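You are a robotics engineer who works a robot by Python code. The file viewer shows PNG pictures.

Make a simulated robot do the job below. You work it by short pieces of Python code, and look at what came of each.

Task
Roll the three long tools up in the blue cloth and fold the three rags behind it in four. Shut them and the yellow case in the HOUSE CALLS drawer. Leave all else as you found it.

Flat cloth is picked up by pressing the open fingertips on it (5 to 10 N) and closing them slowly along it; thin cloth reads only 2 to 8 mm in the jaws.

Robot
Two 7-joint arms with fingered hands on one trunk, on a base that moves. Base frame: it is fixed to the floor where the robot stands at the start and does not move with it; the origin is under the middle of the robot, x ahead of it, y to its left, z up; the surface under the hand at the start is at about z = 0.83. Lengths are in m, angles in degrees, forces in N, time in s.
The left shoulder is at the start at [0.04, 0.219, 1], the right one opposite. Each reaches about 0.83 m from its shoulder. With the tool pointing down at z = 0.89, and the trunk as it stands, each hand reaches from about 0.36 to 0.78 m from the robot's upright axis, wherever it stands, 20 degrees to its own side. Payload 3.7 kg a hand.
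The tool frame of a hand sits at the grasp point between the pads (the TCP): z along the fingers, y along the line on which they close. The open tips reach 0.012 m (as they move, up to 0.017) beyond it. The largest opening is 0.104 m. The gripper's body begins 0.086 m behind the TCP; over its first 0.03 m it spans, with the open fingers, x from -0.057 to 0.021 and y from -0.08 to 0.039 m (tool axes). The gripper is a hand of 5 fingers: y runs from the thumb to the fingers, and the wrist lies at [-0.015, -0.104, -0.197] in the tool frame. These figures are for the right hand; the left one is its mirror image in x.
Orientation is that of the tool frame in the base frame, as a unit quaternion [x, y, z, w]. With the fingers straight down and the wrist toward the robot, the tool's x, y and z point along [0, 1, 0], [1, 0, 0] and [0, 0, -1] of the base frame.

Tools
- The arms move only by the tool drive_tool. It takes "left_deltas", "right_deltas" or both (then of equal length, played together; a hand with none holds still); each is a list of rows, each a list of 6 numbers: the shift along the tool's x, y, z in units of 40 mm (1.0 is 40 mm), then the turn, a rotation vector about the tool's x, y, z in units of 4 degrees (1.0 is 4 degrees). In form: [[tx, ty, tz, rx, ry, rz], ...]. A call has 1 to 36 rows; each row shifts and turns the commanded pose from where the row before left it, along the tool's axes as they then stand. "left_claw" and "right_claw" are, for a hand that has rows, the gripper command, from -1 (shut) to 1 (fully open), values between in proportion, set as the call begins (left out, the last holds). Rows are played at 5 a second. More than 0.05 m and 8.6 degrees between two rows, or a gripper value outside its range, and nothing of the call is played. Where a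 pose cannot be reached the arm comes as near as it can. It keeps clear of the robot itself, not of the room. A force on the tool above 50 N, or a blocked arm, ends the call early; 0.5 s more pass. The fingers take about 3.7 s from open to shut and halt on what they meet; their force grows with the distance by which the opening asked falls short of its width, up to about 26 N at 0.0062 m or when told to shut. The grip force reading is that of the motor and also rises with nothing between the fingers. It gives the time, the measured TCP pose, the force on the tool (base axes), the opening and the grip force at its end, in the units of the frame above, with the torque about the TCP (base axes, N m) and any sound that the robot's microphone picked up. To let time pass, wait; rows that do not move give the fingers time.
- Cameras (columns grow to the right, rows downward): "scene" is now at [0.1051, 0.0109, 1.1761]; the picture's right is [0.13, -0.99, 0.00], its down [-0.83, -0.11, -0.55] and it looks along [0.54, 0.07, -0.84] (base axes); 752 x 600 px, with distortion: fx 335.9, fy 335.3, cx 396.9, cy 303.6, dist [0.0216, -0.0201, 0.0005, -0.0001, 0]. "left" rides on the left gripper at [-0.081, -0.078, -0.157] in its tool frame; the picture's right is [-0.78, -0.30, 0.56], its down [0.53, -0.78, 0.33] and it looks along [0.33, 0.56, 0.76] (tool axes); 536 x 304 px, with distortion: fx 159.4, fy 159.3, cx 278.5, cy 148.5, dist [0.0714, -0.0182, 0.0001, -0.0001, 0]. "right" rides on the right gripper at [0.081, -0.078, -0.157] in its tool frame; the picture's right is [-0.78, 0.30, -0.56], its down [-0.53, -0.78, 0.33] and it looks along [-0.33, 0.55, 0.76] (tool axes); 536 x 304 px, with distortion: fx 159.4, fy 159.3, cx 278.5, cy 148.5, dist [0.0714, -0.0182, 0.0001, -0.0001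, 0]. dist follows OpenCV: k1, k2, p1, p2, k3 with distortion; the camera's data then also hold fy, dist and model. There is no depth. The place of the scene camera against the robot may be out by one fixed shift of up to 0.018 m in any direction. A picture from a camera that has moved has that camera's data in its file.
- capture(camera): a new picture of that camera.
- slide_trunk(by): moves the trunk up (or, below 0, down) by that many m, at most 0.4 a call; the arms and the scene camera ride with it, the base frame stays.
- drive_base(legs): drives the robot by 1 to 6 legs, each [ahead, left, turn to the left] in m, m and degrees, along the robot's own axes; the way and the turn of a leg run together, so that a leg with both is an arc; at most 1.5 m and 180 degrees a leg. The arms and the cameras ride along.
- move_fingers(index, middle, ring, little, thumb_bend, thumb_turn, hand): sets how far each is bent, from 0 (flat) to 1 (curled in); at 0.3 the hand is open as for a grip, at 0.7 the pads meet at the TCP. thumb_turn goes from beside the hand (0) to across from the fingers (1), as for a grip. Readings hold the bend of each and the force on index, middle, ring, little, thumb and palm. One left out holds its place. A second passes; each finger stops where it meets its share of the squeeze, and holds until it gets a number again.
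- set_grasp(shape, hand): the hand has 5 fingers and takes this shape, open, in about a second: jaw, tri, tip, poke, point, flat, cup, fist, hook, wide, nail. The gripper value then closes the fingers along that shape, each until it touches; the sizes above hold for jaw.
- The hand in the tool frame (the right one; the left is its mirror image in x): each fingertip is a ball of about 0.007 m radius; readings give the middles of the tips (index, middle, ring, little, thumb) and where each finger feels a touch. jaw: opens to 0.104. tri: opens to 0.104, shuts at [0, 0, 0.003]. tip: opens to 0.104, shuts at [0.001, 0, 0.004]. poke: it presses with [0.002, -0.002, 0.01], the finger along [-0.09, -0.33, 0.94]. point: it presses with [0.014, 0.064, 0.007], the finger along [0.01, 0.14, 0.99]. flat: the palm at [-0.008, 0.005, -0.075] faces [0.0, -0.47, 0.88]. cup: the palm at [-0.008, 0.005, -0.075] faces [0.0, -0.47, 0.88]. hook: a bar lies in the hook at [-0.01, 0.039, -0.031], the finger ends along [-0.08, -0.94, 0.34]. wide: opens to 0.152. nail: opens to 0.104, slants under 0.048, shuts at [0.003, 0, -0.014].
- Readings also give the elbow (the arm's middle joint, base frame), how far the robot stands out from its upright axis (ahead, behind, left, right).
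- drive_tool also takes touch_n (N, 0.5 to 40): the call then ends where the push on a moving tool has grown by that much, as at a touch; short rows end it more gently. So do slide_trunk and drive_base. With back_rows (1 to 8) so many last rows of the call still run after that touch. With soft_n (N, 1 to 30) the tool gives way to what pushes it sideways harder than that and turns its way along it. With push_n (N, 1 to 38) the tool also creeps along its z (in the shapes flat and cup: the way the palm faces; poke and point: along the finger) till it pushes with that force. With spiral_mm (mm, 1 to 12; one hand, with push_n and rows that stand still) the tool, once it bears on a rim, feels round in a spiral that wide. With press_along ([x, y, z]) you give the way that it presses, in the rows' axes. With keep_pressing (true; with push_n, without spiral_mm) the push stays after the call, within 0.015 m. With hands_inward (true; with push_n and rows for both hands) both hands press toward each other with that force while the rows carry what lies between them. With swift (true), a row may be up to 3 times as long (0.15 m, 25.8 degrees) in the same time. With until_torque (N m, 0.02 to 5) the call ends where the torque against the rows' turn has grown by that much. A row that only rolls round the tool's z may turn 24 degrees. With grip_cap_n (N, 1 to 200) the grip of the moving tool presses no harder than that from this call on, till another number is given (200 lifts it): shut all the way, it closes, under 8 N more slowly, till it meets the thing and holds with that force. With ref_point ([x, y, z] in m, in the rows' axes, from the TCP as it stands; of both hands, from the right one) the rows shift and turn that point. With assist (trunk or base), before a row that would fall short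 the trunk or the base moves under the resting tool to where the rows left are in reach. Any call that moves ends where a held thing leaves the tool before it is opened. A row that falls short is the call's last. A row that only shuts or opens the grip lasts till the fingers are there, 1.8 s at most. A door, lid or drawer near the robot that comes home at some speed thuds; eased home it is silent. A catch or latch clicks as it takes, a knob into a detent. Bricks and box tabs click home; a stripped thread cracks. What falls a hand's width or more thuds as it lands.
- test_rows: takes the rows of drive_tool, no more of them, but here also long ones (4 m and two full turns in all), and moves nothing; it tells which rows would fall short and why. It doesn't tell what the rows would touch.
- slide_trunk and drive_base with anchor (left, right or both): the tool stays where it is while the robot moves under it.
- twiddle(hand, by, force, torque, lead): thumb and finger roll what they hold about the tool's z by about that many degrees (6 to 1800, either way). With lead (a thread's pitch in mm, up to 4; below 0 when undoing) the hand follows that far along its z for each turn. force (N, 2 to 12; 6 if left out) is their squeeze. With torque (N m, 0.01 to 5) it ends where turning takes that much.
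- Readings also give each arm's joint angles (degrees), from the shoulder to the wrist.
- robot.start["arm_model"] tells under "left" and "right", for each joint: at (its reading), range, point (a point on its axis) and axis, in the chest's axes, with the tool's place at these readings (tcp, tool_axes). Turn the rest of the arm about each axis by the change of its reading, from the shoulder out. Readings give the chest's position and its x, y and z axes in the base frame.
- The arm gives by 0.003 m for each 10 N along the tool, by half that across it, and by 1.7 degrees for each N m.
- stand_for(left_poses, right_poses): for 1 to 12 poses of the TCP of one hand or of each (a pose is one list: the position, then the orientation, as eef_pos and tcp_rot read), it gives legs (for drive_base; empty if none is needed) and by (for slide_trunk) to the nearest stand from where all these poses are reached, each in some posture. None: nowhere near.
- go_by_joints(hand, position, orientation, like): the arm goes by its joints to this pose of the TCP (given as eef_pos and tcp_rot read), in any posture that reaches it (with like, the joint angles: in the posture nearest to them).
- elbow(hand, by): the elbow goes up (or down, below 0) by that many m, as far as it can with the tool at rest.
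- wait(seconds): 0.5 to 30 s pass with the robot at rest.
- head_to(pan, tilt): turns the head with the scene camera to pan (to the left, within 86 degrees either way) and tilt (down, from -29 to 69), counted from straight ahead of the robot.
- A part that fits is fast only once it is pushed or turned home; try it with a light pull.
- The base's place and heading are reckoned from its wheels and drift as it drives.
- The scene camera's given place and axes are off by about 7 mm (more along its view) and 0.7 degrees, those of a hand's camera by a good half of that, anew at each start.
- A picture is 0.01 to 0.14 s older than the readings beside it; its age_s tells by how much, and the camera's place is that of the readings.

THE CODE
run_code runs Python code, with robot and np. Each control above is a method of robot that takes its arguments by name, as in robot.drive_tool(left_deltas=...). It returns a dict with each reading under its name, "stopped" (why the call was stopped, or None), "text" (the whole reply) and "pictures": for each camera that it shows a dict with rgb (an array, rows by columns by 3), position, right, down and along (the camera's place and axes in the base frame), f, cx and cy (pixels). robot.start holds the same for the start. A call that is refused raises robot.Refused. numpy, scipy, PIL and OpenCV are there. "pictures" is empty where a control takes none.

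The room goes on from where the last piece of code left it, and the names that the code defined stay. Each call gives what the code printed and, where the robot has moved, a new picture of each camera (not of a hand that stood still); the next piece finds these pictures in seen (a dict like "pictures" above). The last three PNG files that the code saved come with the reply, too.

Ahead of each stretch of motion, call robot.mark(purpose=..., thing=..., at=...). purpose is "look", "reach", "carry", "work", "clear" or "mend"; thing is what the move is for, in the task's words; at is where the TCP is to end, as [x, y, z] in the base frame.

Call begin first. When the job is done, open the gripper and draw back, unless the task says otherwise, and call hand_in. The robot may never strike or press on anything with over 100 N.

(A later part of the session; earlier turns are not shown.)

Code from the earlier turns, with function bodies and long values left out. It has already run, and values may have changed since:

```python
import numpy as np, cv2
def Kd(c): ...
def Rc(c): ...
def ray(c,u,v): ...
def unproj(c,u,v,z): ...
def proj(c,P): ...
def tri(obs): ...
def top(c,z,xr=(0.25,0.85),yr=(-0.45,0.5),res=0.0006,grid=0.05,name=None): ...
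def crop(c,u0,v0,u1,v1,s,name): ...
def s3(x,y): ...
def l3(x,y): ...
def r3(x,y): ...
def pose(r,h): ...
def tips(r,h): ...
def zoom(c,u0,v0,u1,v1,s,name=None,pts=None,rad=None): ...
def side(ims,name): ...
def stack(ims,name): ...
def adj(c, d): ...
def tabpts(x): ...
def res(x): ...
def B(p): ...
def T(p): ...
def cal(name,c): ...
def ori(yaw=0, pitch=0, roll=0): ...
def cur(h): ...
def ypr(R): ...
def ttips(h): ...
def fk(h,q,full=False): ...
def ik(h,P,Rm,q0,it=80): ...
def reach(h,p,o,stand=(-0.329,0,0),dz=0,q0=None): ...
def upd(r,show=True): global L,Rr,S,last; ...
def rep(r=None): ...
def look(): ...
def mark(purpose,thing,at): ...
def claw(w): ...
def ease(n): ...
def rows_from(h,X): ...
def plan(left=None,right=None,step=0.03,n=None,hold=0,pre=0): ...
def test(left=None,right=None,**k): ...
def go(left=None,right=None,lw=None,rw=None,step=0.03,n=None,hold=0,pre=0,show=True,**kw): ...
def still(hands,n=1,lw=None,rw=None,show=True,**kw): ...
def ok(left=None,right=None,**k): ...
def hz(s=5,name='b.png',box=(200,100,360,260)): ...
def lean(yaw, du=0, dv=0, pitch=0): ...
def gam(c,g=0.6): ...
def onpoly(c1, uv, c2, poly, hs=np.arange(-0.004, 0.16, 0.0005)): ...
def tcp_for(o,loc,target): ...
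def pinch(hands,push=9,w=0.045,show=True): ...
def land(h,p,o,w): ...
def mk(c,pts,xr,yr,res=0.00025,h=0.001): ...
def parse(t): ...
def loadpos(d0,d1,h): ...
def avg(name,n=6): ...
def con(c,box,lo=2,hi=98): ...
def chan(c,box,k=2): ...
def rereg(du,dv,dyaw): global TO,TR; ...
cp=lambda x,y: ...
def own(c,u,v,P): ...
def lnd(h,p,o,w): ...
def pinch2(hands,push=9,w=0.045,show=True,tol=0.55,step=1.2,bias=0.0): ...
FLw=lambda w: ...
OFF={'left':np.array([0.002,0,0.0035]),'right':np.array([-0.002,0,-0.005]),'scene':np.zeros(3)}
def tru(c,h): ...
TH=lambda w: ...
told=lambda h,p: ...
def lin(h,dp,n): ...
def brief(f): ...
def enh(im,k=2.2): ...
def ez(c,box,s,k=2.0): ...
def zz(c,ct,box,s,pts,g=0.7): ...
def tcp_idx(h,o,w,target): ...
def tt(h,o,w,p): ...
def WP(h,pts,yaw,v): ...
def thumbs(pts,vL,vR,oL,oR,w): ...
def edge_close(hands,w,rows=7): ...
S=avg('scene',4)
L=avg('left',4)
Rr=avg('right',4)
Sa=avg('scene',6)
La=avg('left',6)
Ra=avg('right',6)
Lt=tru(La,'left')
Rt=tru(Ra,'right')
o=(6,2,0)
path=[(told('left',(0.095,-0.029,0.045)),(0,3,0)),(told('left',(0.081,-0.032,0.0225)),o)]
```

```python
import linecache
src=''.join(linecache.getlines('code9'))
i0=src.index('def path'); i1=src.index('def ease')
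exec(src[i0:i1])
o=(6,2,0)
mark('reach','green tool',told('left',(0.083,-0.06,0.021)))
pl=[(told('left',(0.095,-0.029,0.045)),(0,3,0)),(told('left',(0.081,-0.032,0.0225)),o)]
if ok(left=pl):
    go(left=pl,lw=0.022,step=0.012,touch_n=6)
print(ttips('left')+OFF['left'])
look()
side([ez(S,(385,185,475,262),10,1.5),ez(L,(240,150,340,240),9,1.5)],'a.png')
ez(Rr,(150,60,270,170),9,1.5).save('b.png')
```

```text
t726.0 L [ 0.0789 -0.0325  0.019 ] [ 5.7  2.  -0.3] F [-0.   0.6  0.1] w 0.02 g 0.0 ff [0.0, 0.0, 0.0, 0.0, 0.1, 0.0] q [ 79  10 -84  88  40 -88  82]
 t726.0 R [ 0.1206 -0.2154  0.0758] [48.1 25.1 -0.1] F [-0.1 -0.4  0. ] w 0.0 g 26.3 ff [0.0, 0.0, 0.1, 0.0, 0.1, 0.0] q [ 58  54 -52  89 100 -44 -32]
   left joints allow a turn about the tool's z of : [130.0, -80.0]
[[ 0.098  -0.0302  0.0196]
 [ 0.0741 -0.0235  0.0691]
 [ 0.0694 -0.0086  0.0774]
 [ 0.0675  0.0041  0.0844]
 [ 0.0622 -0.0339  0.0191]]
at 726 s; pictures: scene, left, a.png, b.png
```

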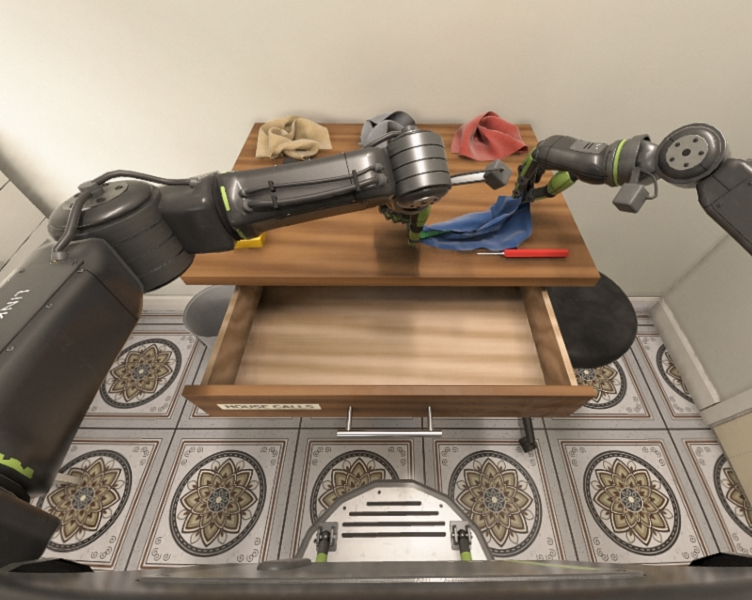

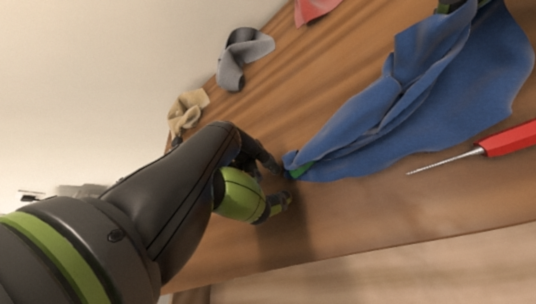

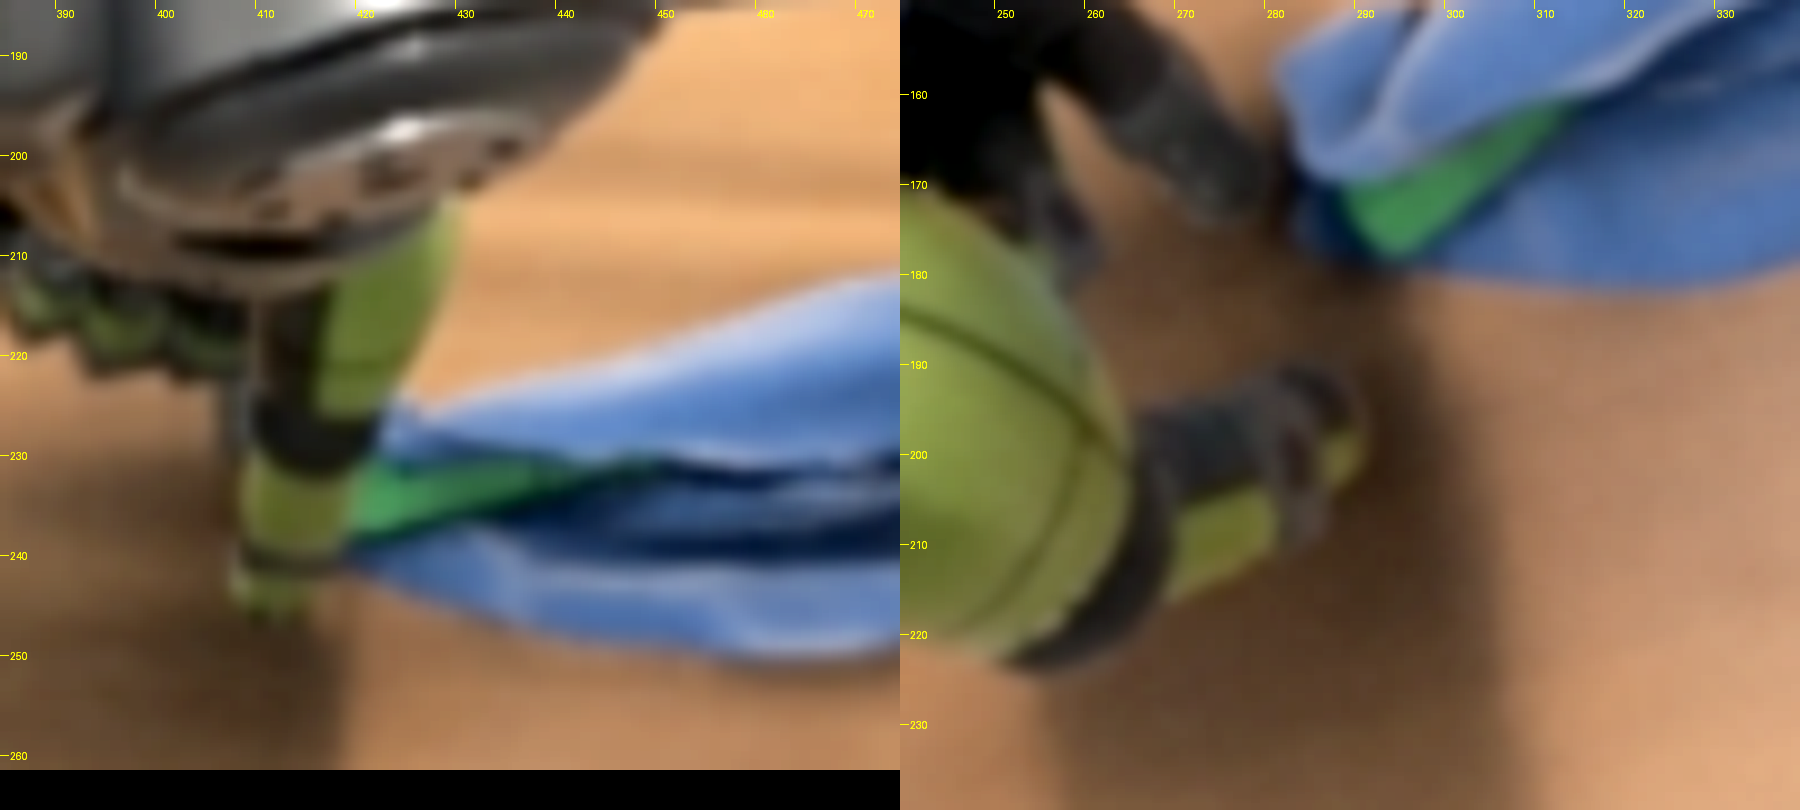

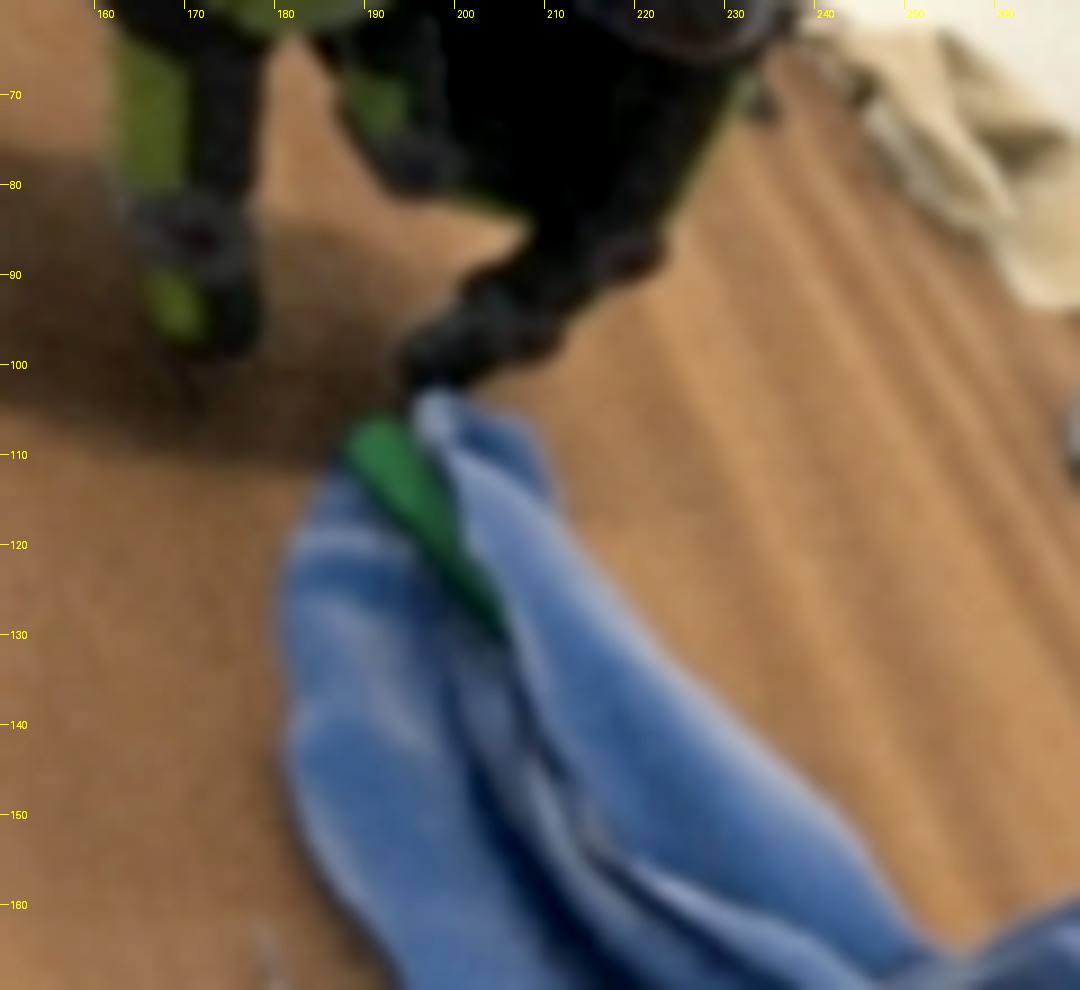

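```python
L2=tru(L,'left')
print(tri([(Lt,330,213.5),(L2,295,178.5)]), tri([(Lt,322.5,207),(L2,288.5,170.5)]), tri([(Lt,346,194.5),(L2,314,161)]))
print(tri([(Lt,330,213.5),(L2,295,178.5),(Rt,187.5,109.5),(Sa,421,238.5)]))
tp=ttips('left')+OFF['left']
print(proj(L2,tp[[0,4]]), proj(tru(Rr,'right'),tp[[0,4]]), proj(S,tp[[0,4]]))
print(tri([(L2,275,169),(tru(Rr,'right'),198.5,99)]), tri([(L2,285.5,197),(tru(Rr,'right'),173,95),(S,411,243)]))
```

```text
(array([ 0.08  , -0.0501,  0.0104]), [0.0003, 0.0003]) (array([ 0.0874, -0.0494,  0.0214]), [0.0, 0.0]) (array([ 0.0868, -0.0798,  0.016 ]), [0.0007, 0.0007])
(array([ 0.078 , -0.0518,  0.0151]), [0.001, 0.0003, 0.0018, 0.0024])
[[274.6517 169.4291]
 [283.2664 196.5222]] [[197.1571 102.1567]
 [172.3345  97.559 ]] [[408.1416 227.4128]
 [410.792  241.8761]]
(array([ 0.0926, -0.0376,  0.031 ]), [0.0007, 0.0007]) (array([ 0.0604, -0.035 ,  0.021 ]), [0.0023, 0.0032, 0.0022])
at 726 s; pictures: none, as the robot has not moved
```

```python
go(left=[(told('left',(0.0805,-0.046,0.0205)),(8,2,0)),(told('left',(0.083,-0.062,0.020)),(10,2,0))],step=0.008,touch_n=6)
look()
i1=ez(L,(240,130,340,220),9,1.5); i2=ez(Rr,(160,70,260,160),9,1.5)
side([i1,i2],'a.png')
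```

```text
t730.8 L [ 0.0807 -0.0625  0.0165] [10.3  2.   0.4] F [-0.   0.8  0. ] w 0.02 g 0.1 ff [0.0, 0.0, 0.0, 0.0, 0.0, 0.1] q [ 80   3 -85  81  40 -91  86]
 t730.8 R [ 0.1205 -0.2155  0.0757] [48.1 25.1 -0.1] F [-0.1 -0.4 -0.2] w 0.0 g 26.2 ff [0.1, 0.0, 0.1, 0.0, 0.0, 0.0] q [ 58  54 -52  89 100 -44 -32]
   left joints allow a turn about the tool's z of : [130.0, -60.0]
at 731 s; pictures: scene, left, a.png
```

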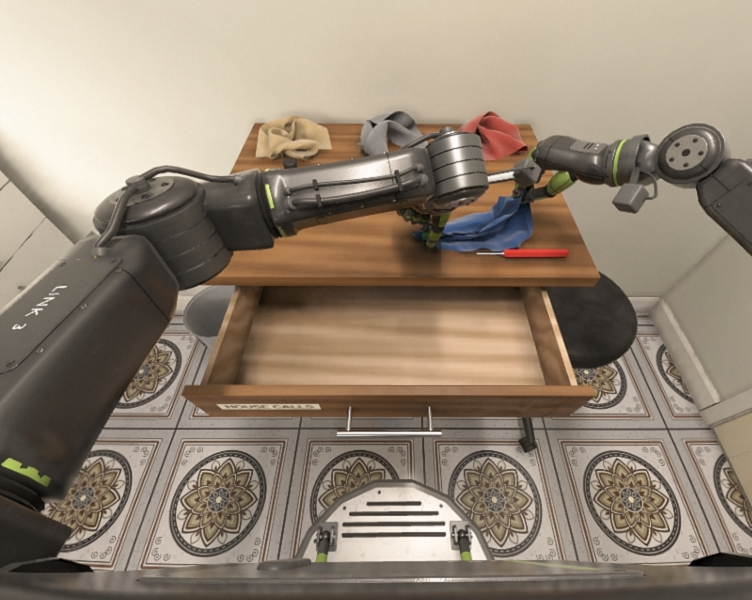

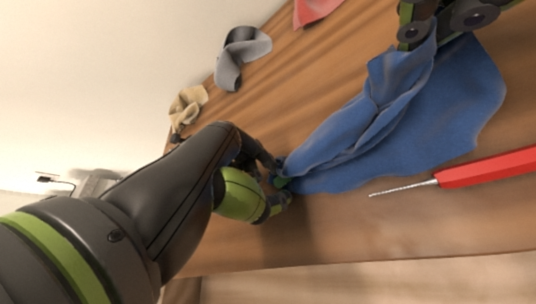

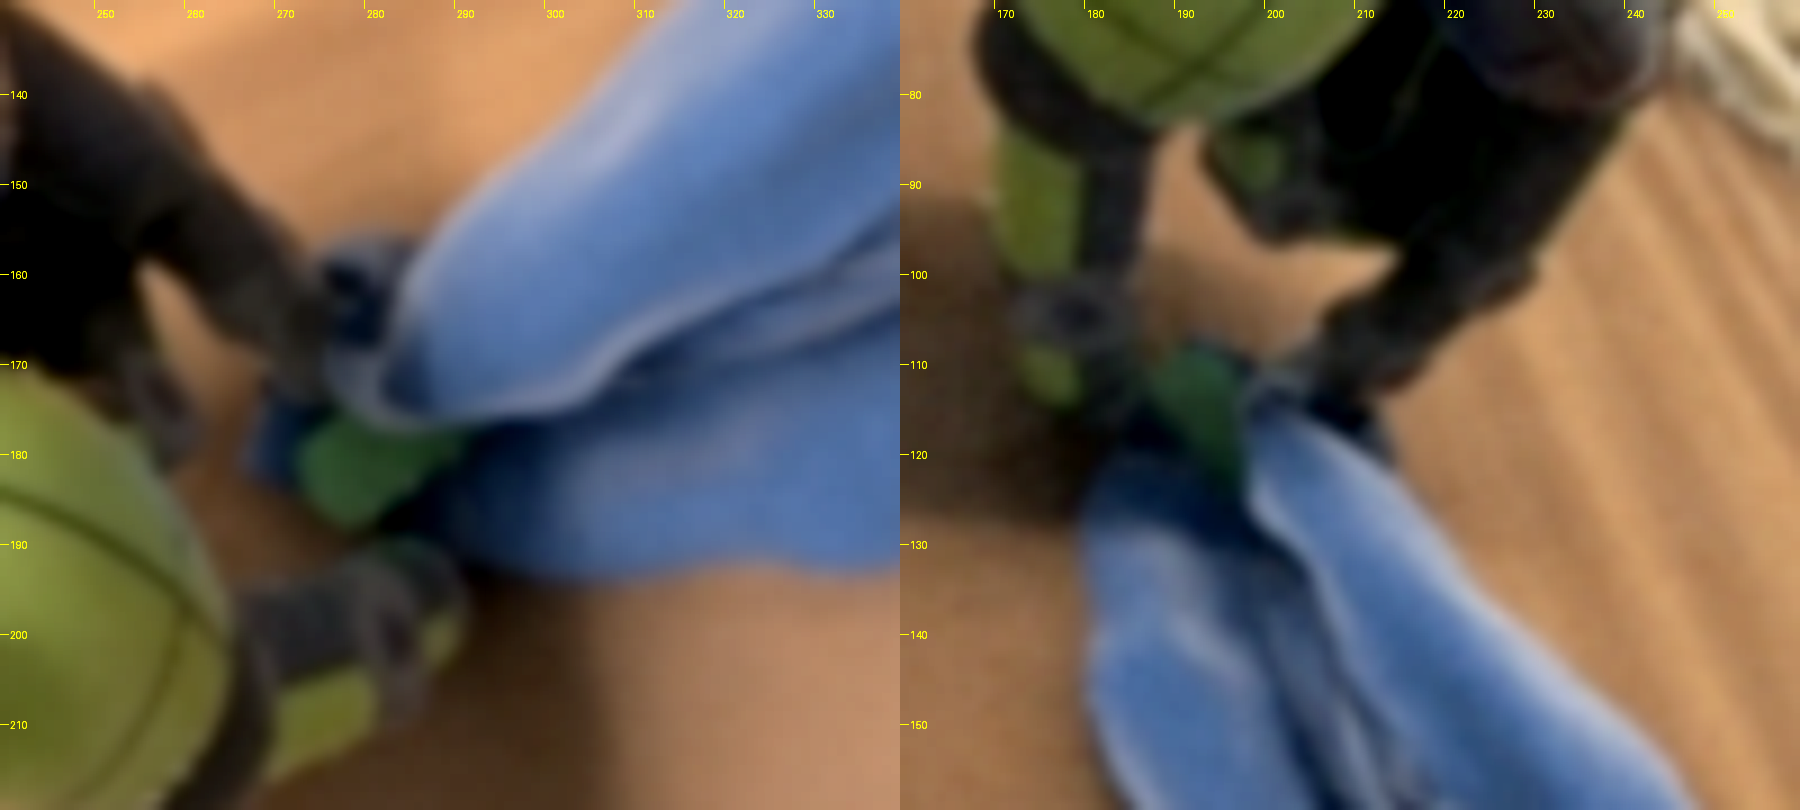

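```python
print(tri([(tru(L,'left'),277,183),(tru(Rr,'right'),192.5,110)]), (ttips('left')+OFF['left'])[[0,4]])
go(left=[(told('left',(0.0835,-0.066,0.020)),(10,2,0))],n=2,hold=5,lw=0.0,grip_cap_n=13)
look()
i1=ez(L,(240,130,340,220),9,1.5); i2=ez(Rr,(160,70,260,160),9,1.5)
side([i1,i2],'a.png')
```

```text
(array([ 0.0764, -0.0677,  0.0302]), [0.0002, 0.0002]) [[ 0.1003 -0.0589  0.0172]
 [ 0.0641 -0.0653  0.0166]]
 t732.4 L [ 0.082  -0.0656  0.0183] [ 9.8  1.9 -0.1] F [-0.6  1.6  4.5] w 0.0035 g 4.4 ff [0.1, 0.1, 0.1, 0.1, 6.1, 0.0] q [ 80   2 -84  80  40 -90  86]
 t732.4 R [ 0.1204 -0.2154  0.0758] [48.1 25.1 -0.1] F [-0.2 -0.3 -0.1] w 0.0 g 25.5 ff [0.0, 0.0, 0.0, 0.1, 0.1, 0.1] q [ 58  54 -52  89 100 -44 -32]
   left_mean force : [0.03, 1.43, 3.11]
   left_touch : [None, None, None, None, [0.0001, -0.0016, 0.0059]]
   right_mean force : [-0.28, -0.29, -0.13]
   left joints allow a turn about the tool's z of : [130.0, -60.0]
at 732 s; pictures: scene, left, a.png
```

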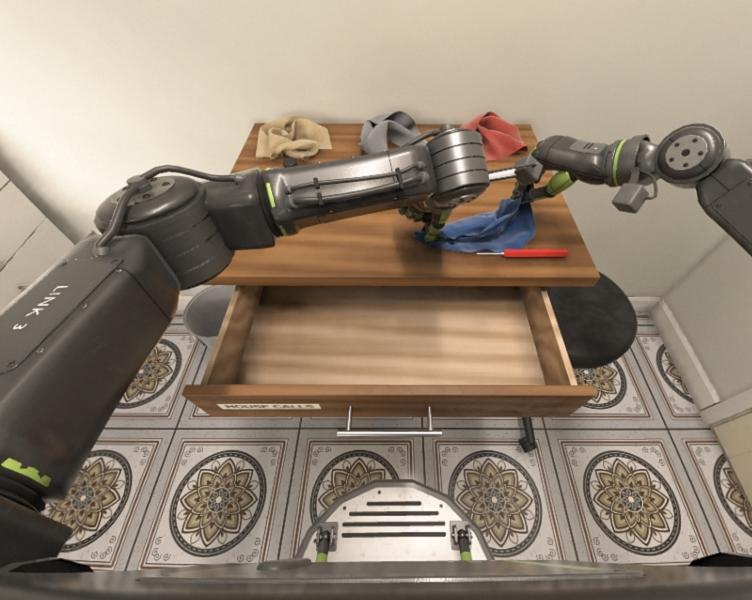

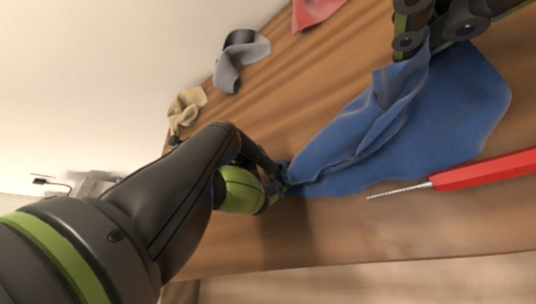

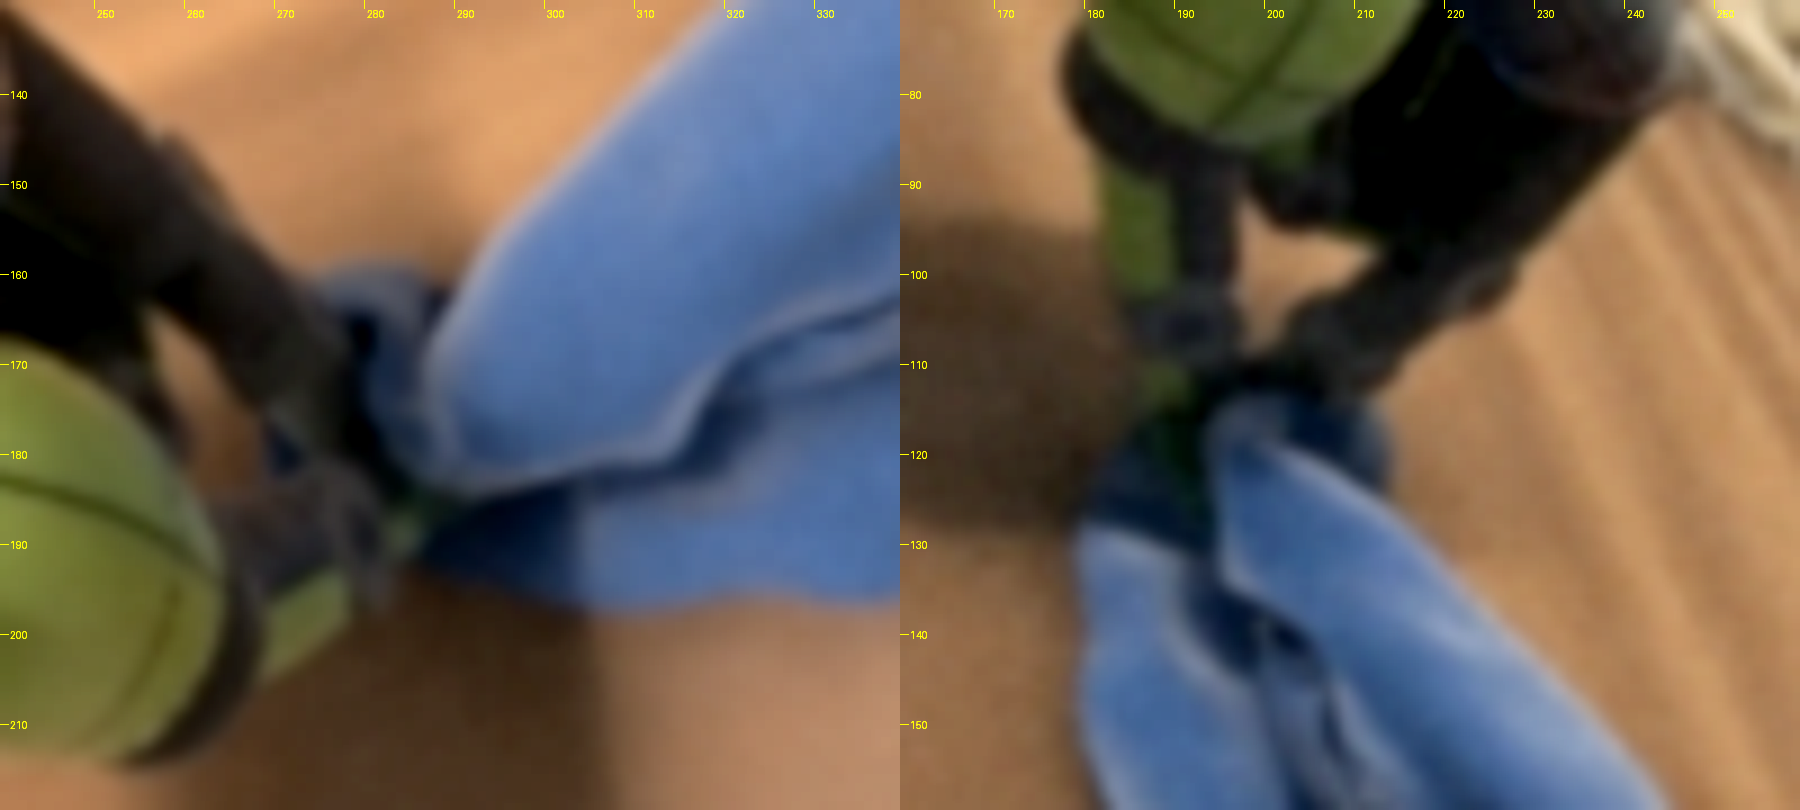

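```python
mark('mend','green tool',told('left',(0.082,-0.066,0.0135)))
go(left=[(told('left',(0.0835,-0.0655,0.0225)),(10,2,0)),(told('left',(0.082,-0.0655,0.0142)),(10,2,0))],n=4,pre=2,lw=0.024,touch_n=5)
look()
print((ttips('left')+OFF['left'])[[0,4]])
i1=ez(L,(240,130,340,220),9,1.5); i2=ez(Rr,(160,70,260,160),9,1.5)
side([i1,i2],'a.png')
```

```text
t735.0 L [ 0.0798 -0.0652  0.0087] [10.1  2.1 -0. ] F [-0.1  0.9  1.3] w 0.0246 g 0.0 ff [0.1, 0.0, 0.1, 0.0, 0.8, 0.1] q [ 79   2 -85  80  39 -90  86]
 t735.0 R [ 0.1206 -0.2155  0.0758] [48.1 25.1 -0.1] F [-0.2 -0.3 -0.1] w 0.0 g 26.0 ff [0.1, 0.1, 0.0, 0.0, 0.0, 0.1] q [ 58  54 -52  89 100 -44 -32]
   left_touch : [None, None, None, None, [-0.0035, -0.0236, 0.0126]]
   left joints allow a turn about the tool's z of : [130.0, -60.0]
[[ 0.1008 -0.0623  0.0082]
 [ 0.0619 -0.0681  0.0077]]
at 735 s; pictures: scene, left, a.png
```

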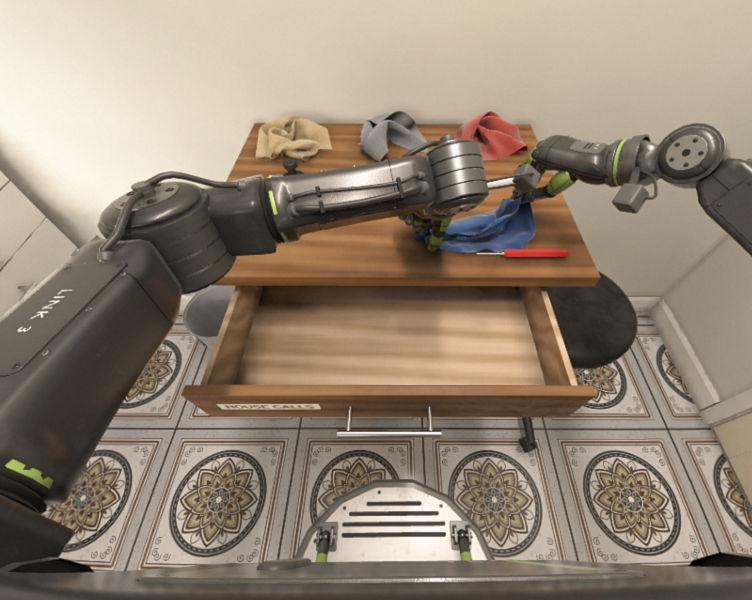

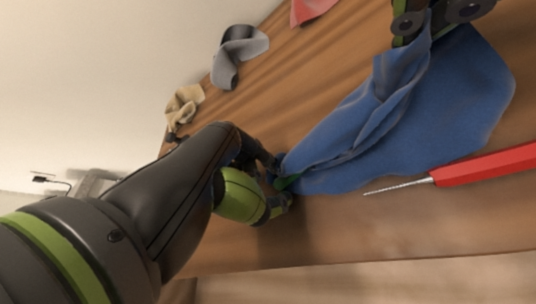

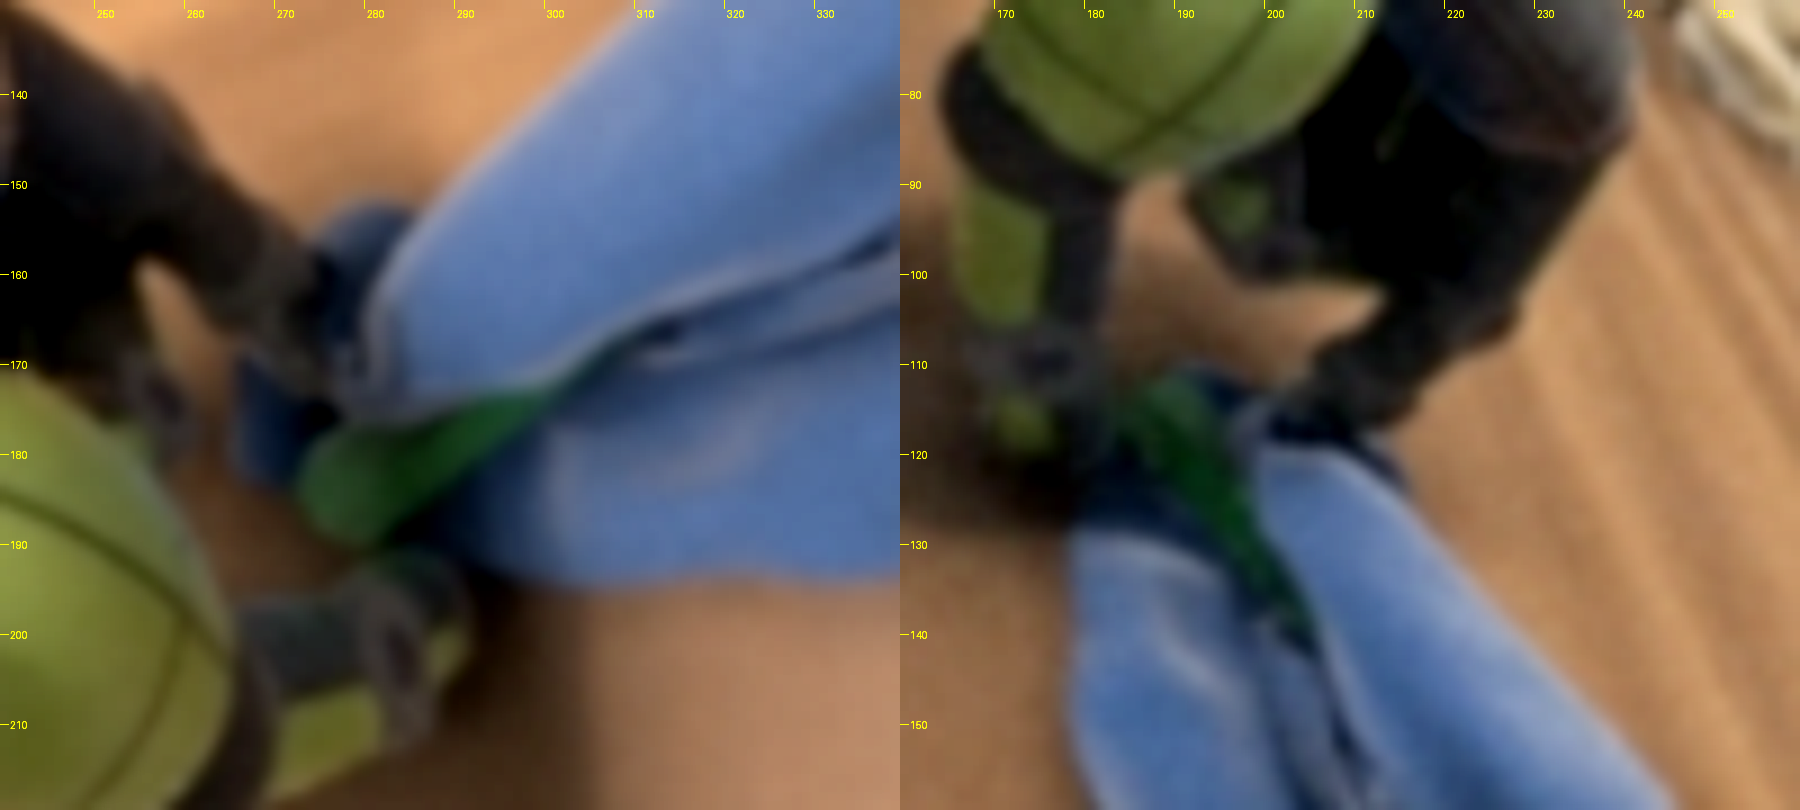

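```python
mark('reach','green tool',told('left',(0.082,-0.066,0.0135)))
go(left=[((0.0785,-0.0665,0.0103),(10,2,0))],n=1,hold=7,lw=0.0,grip_cap_n=13)
look()
print((ttips('left')+OFF['left'])[[0,4]])
i1=ez(L,(240,130,340,220),9,1.5); i2=ez(Rr,(160,70,260,160),9,1.5)
side([i1,i2],'a.png')
```

```text
t737.0 L [ 0.0786 -0.0666  0.0107] [10.1  2.1 -0. ] F [0.  1.1 1. ] w 0.0076 g 11.6 ff [11.2, 0.0, 0.0, 0.0, 11.5, 0.0] q [ 79   2 -85  81  39 -90  87]
 t737.0 R [ 0.1205 -0.2154  0.0758] [48.1 25.1 -0.1] F [-0.2 -0.4 -0.2] w 0.0 g 25.8 ff [0.0, 0.1, 0.1, 0.0, 0.0, 0.0] q [ 58  54 -52  89 100 -44 -32]
   left_mean force : [0.09, 1.09, 0.67]
   left_touch : [[-0.0015, 0.0062, 0.0059], None, None, None, [-0.0002, -0.0089, 0.004]]
   right_mean force : [-0.32, -0.31, -0.11]
   left joints allow a turn about the tool's z of : [130.0, -60.0]
[[ 0.0907 -0.0664  0.0104]
 [ 0.0679 -0.0688  0.0105]]
at 737 s; pictures: scene, left, a.png
```

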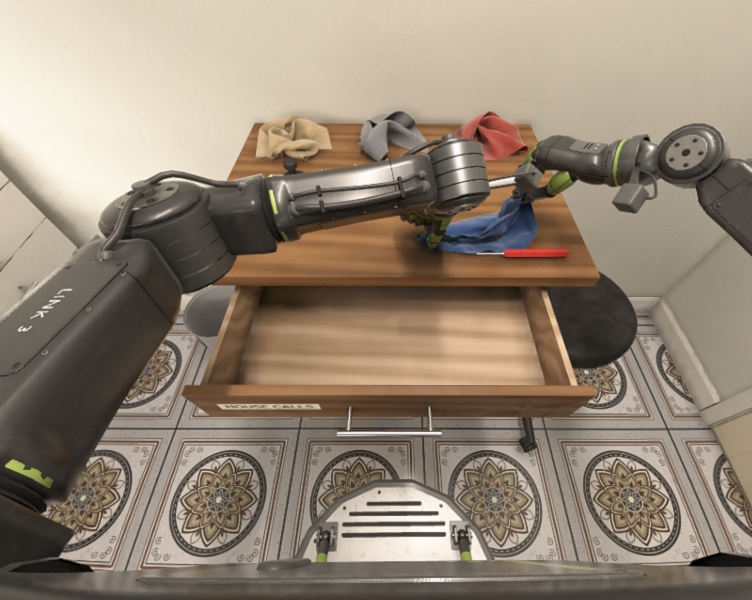

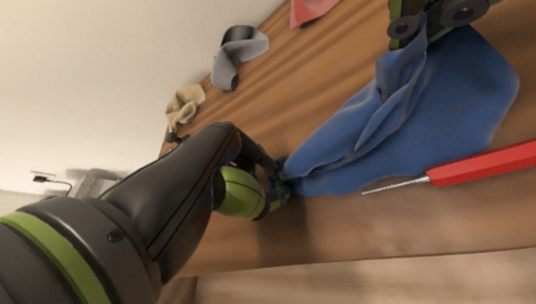

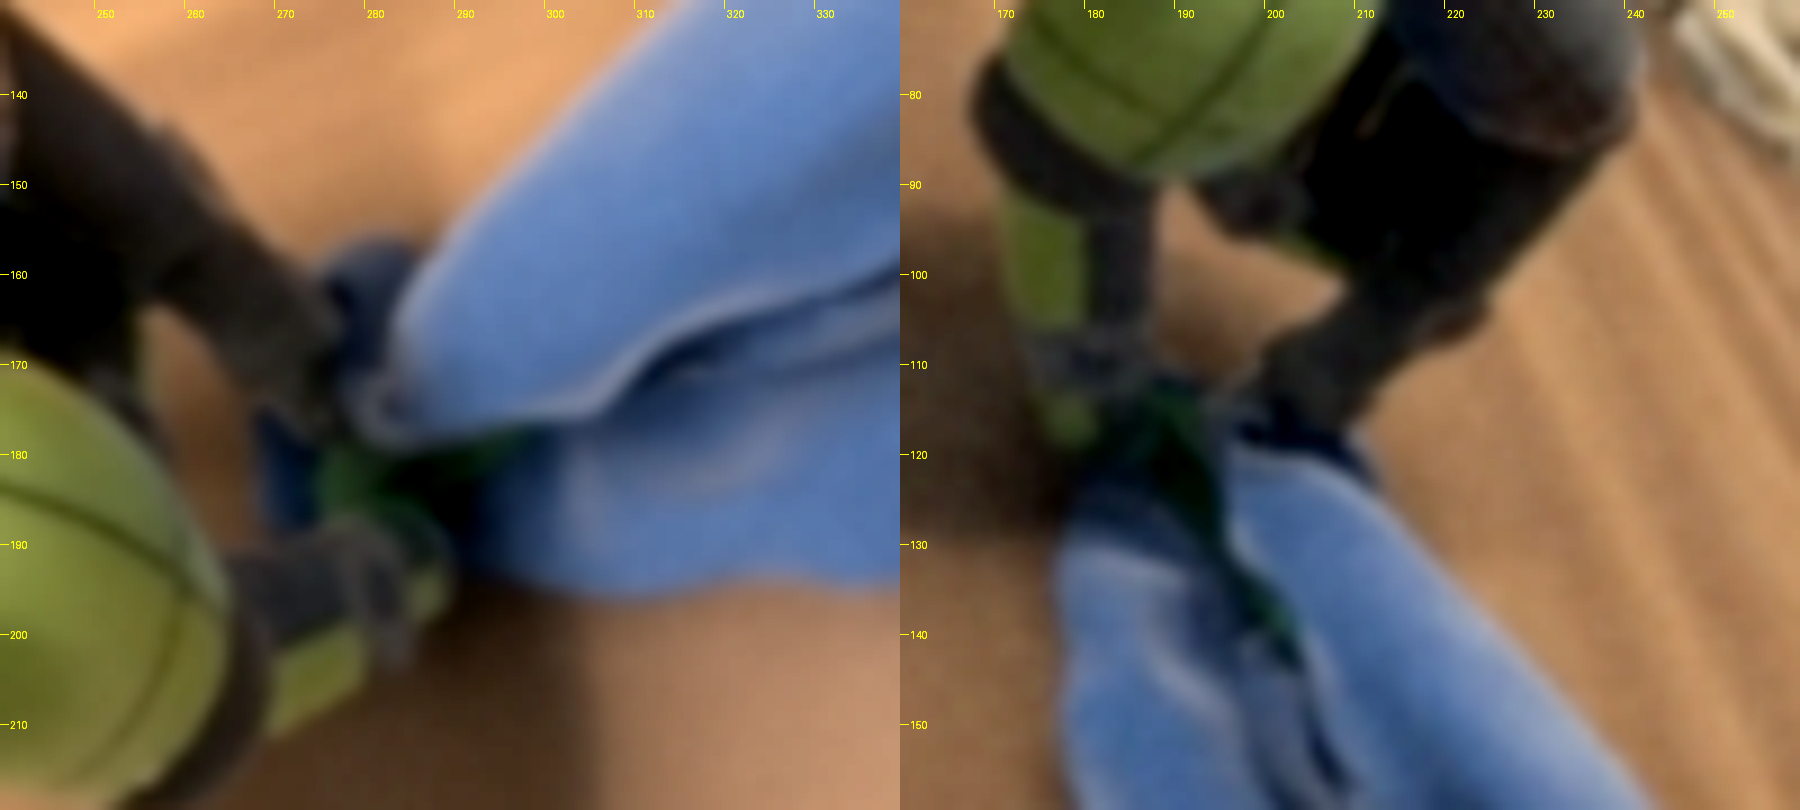

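```python
mark('mend','green tool',(0.07,0.0,0.014))
go(left=[((0.076,-0.05,0.0125),(10,2,0)),((0.070,-0.012,0.014),(9,2,0))],step=0.008,touch_n=5)
look()
ez(S,(380,170,580,270),9,1.3).save('a.png')
side([ez(L,(240,10,536,230),3,1.3),ez(Rr,(140,60,330,260),4,1.3)],'b.png')
```

```text
STOPPED: stopped in row 10 (left hand): the held thing left the tool; the commanded pose is now the measured one
 t740.0 L [ 0.0706 -0.0119  0.0131] [9.1 2.1 0. ] F [-0.2  0.9  0. ] w 0.0005 g 0.1 ff [0.0, 0.0, 0.1, 0.0, 0.0, 0.0] q [ 78  13 -84  92  39 -91  86]
 t740.0 R [ 0.1206 -0.2157  0.0759] [48.1 25.1 -0.1] F [-0.3 -0.2  0.2] w 0.0 g 26.0 ff [0.1, 0.1, 0.0, 0.1, 0.0, 0.0] q [ 58  54 -51  89 100 -44 -32]
   left joints allow a turn about the tool's z of : [150.0, -90.0]
   stopped in row 10 (left hand) : the held thing left the tool; the commanded pose is now the measured one
at 740 s; pictures: scene, left, a.png, b.png
```

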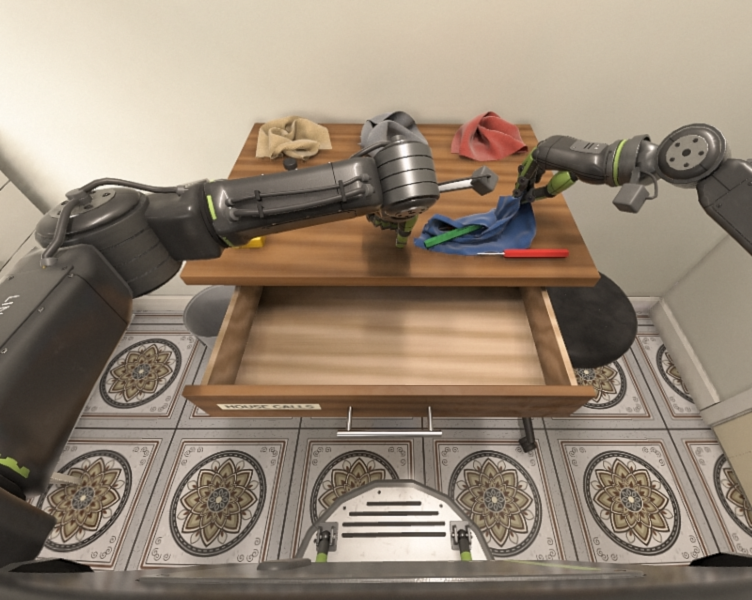

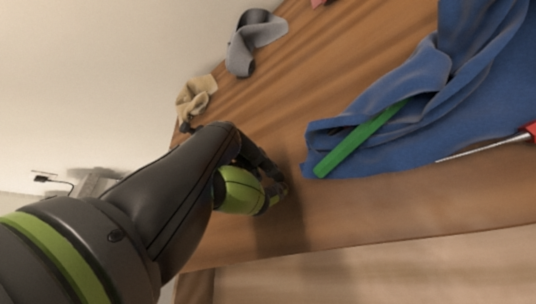

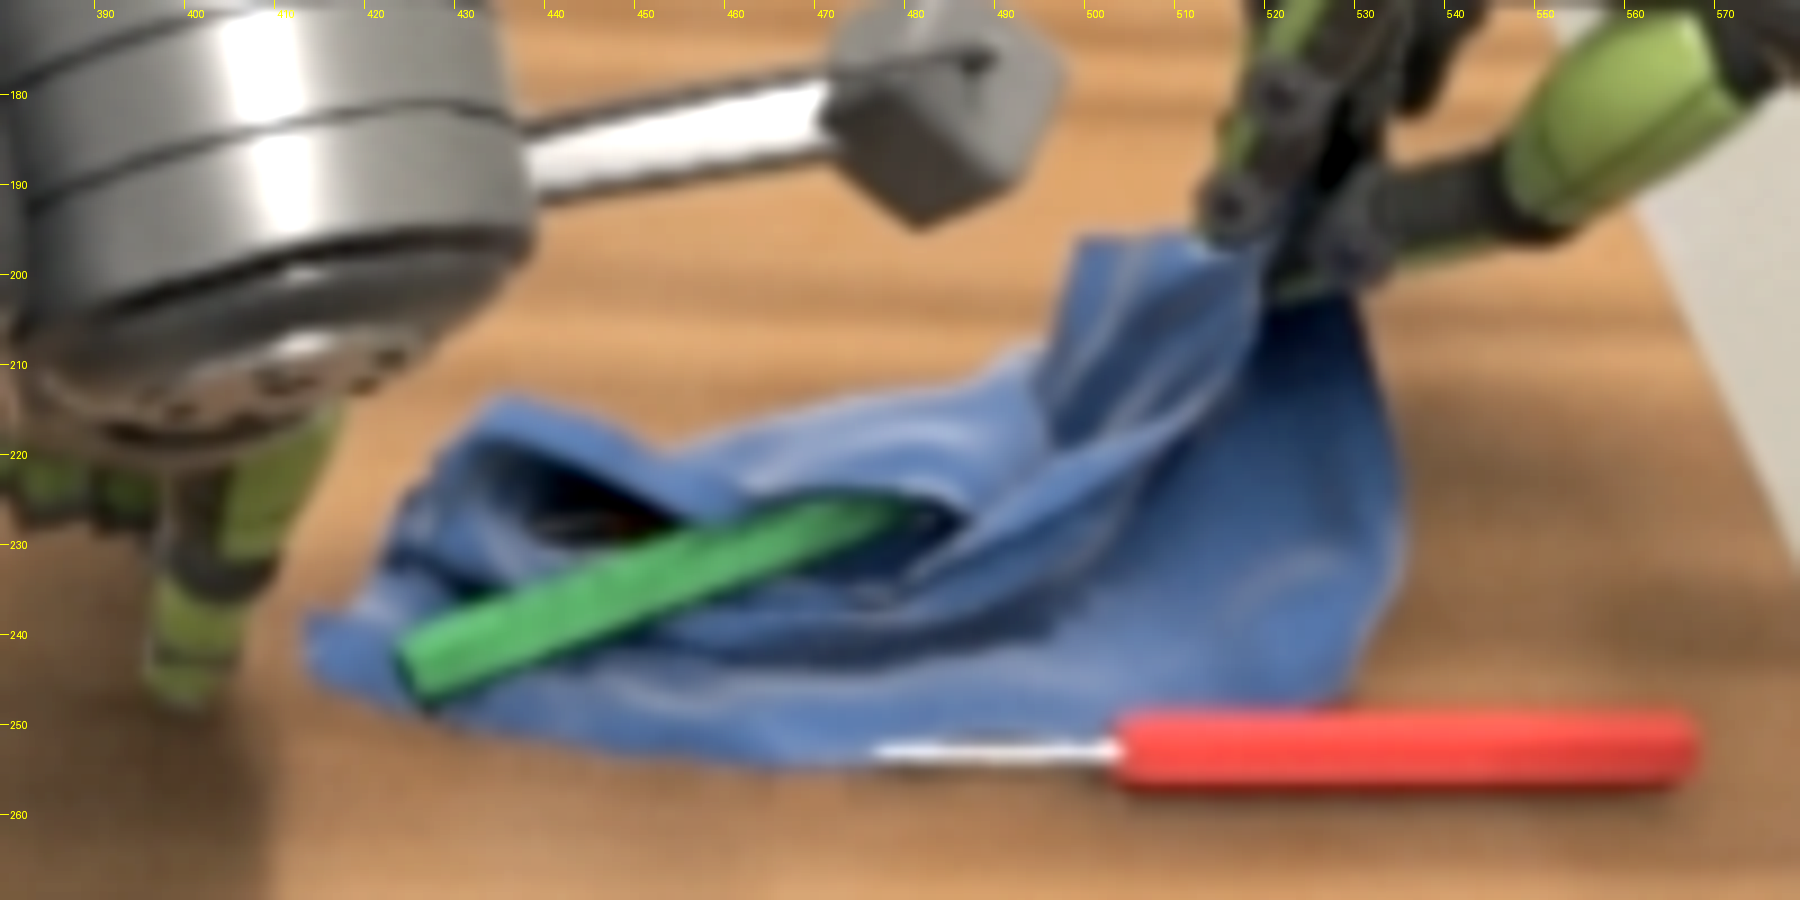

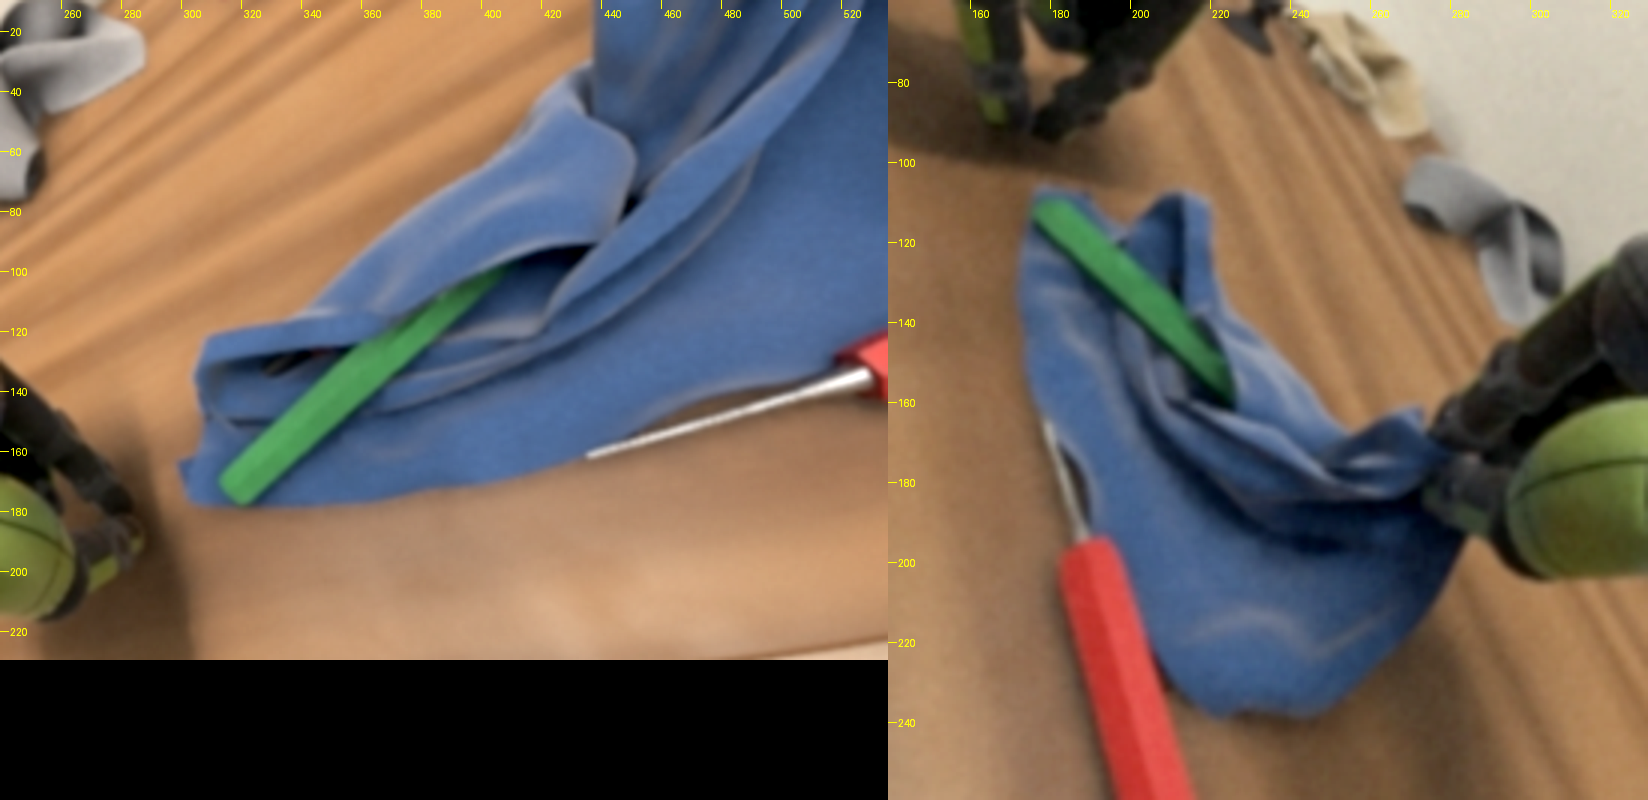

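```python
Sa=avg('scene',6); La=avg('left',6); Ra=avg('right',6); Lt=tru(La,'left'); Rt=tru(Ra,'right')
side([ez(La,(290,80,430,190),8,1.3),ez(Ra,(165,95,240,180),10,1.3)],'b.png')
ez(Sa,(405,200,505,260),16,1.3).save('a.png')
def gmask(c):
    r=c['rgb'].astype(float); return (r[...,1]>r[...,0]*1.25)&(r[...,1]>r[...,2]*1.15)&(r[...,1]>45)
def line_plane(c,box,m=None):
    m=gmask(c) if m is None else m
    ys,xs=np.nonzero(m); k=(xs>box[0])&(xs<box[2])&(ys>box[1])&(ys<box[3]); xs=xs[k]; ys=ys[k]
    D=np.array([ray(c,x,y)[1] for x,y in zip(xs,ys)]); n=np.linalg.svd(D)[2][-1]
    return n,c['position'],len(xs)
pls=[line_plane(Sa,(420,222,462,252)),line_plane(Lt,(305,122,375,182)),line_plane(Rt,(172,105,215,148))]
print([p[2] for p in pls])
for v in (-0.06,-0.08,-0.1,-0.12,-0.15,-0.2):
    A=np.array([[n[0],n[2]] for n,o,_ in pls]); b=np.array([n@o-n[1]*v for n,o,_ in pls])
    x=np.linalg.lstsq(A,b,rcond=None)[0]; print(v,x,A@x-b)
print(tri([(Sa,425.5,245),(Lt,317,174),(Rt,179,111.5)]))
```

```text
[338, 1122, 471]
-0.06 [0.0637 0.0169] [-0.0023  0.0008  0.0015]
-0.08 [0.0711 0.0194] [-0.002   0.0007  0.0013]
-0.1 [0.0785 0.0219] [-0.0017  0.0006  0.0011]
-0.12 [0.0859 0.0244] [-0.0015  0.0005  0.001 ]
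-0.15 [0.097  0.0282] [-0.001   0.0004  0.0007]
-0.2 [0.1155 0.0345] [-0.0003  0.0001  0.0002]
(array([ 0.0644, -0.0593,  0.0138]), [0.003, 0.0007, 0.0025])
at 743 s; pictures: b.png, a.png
```

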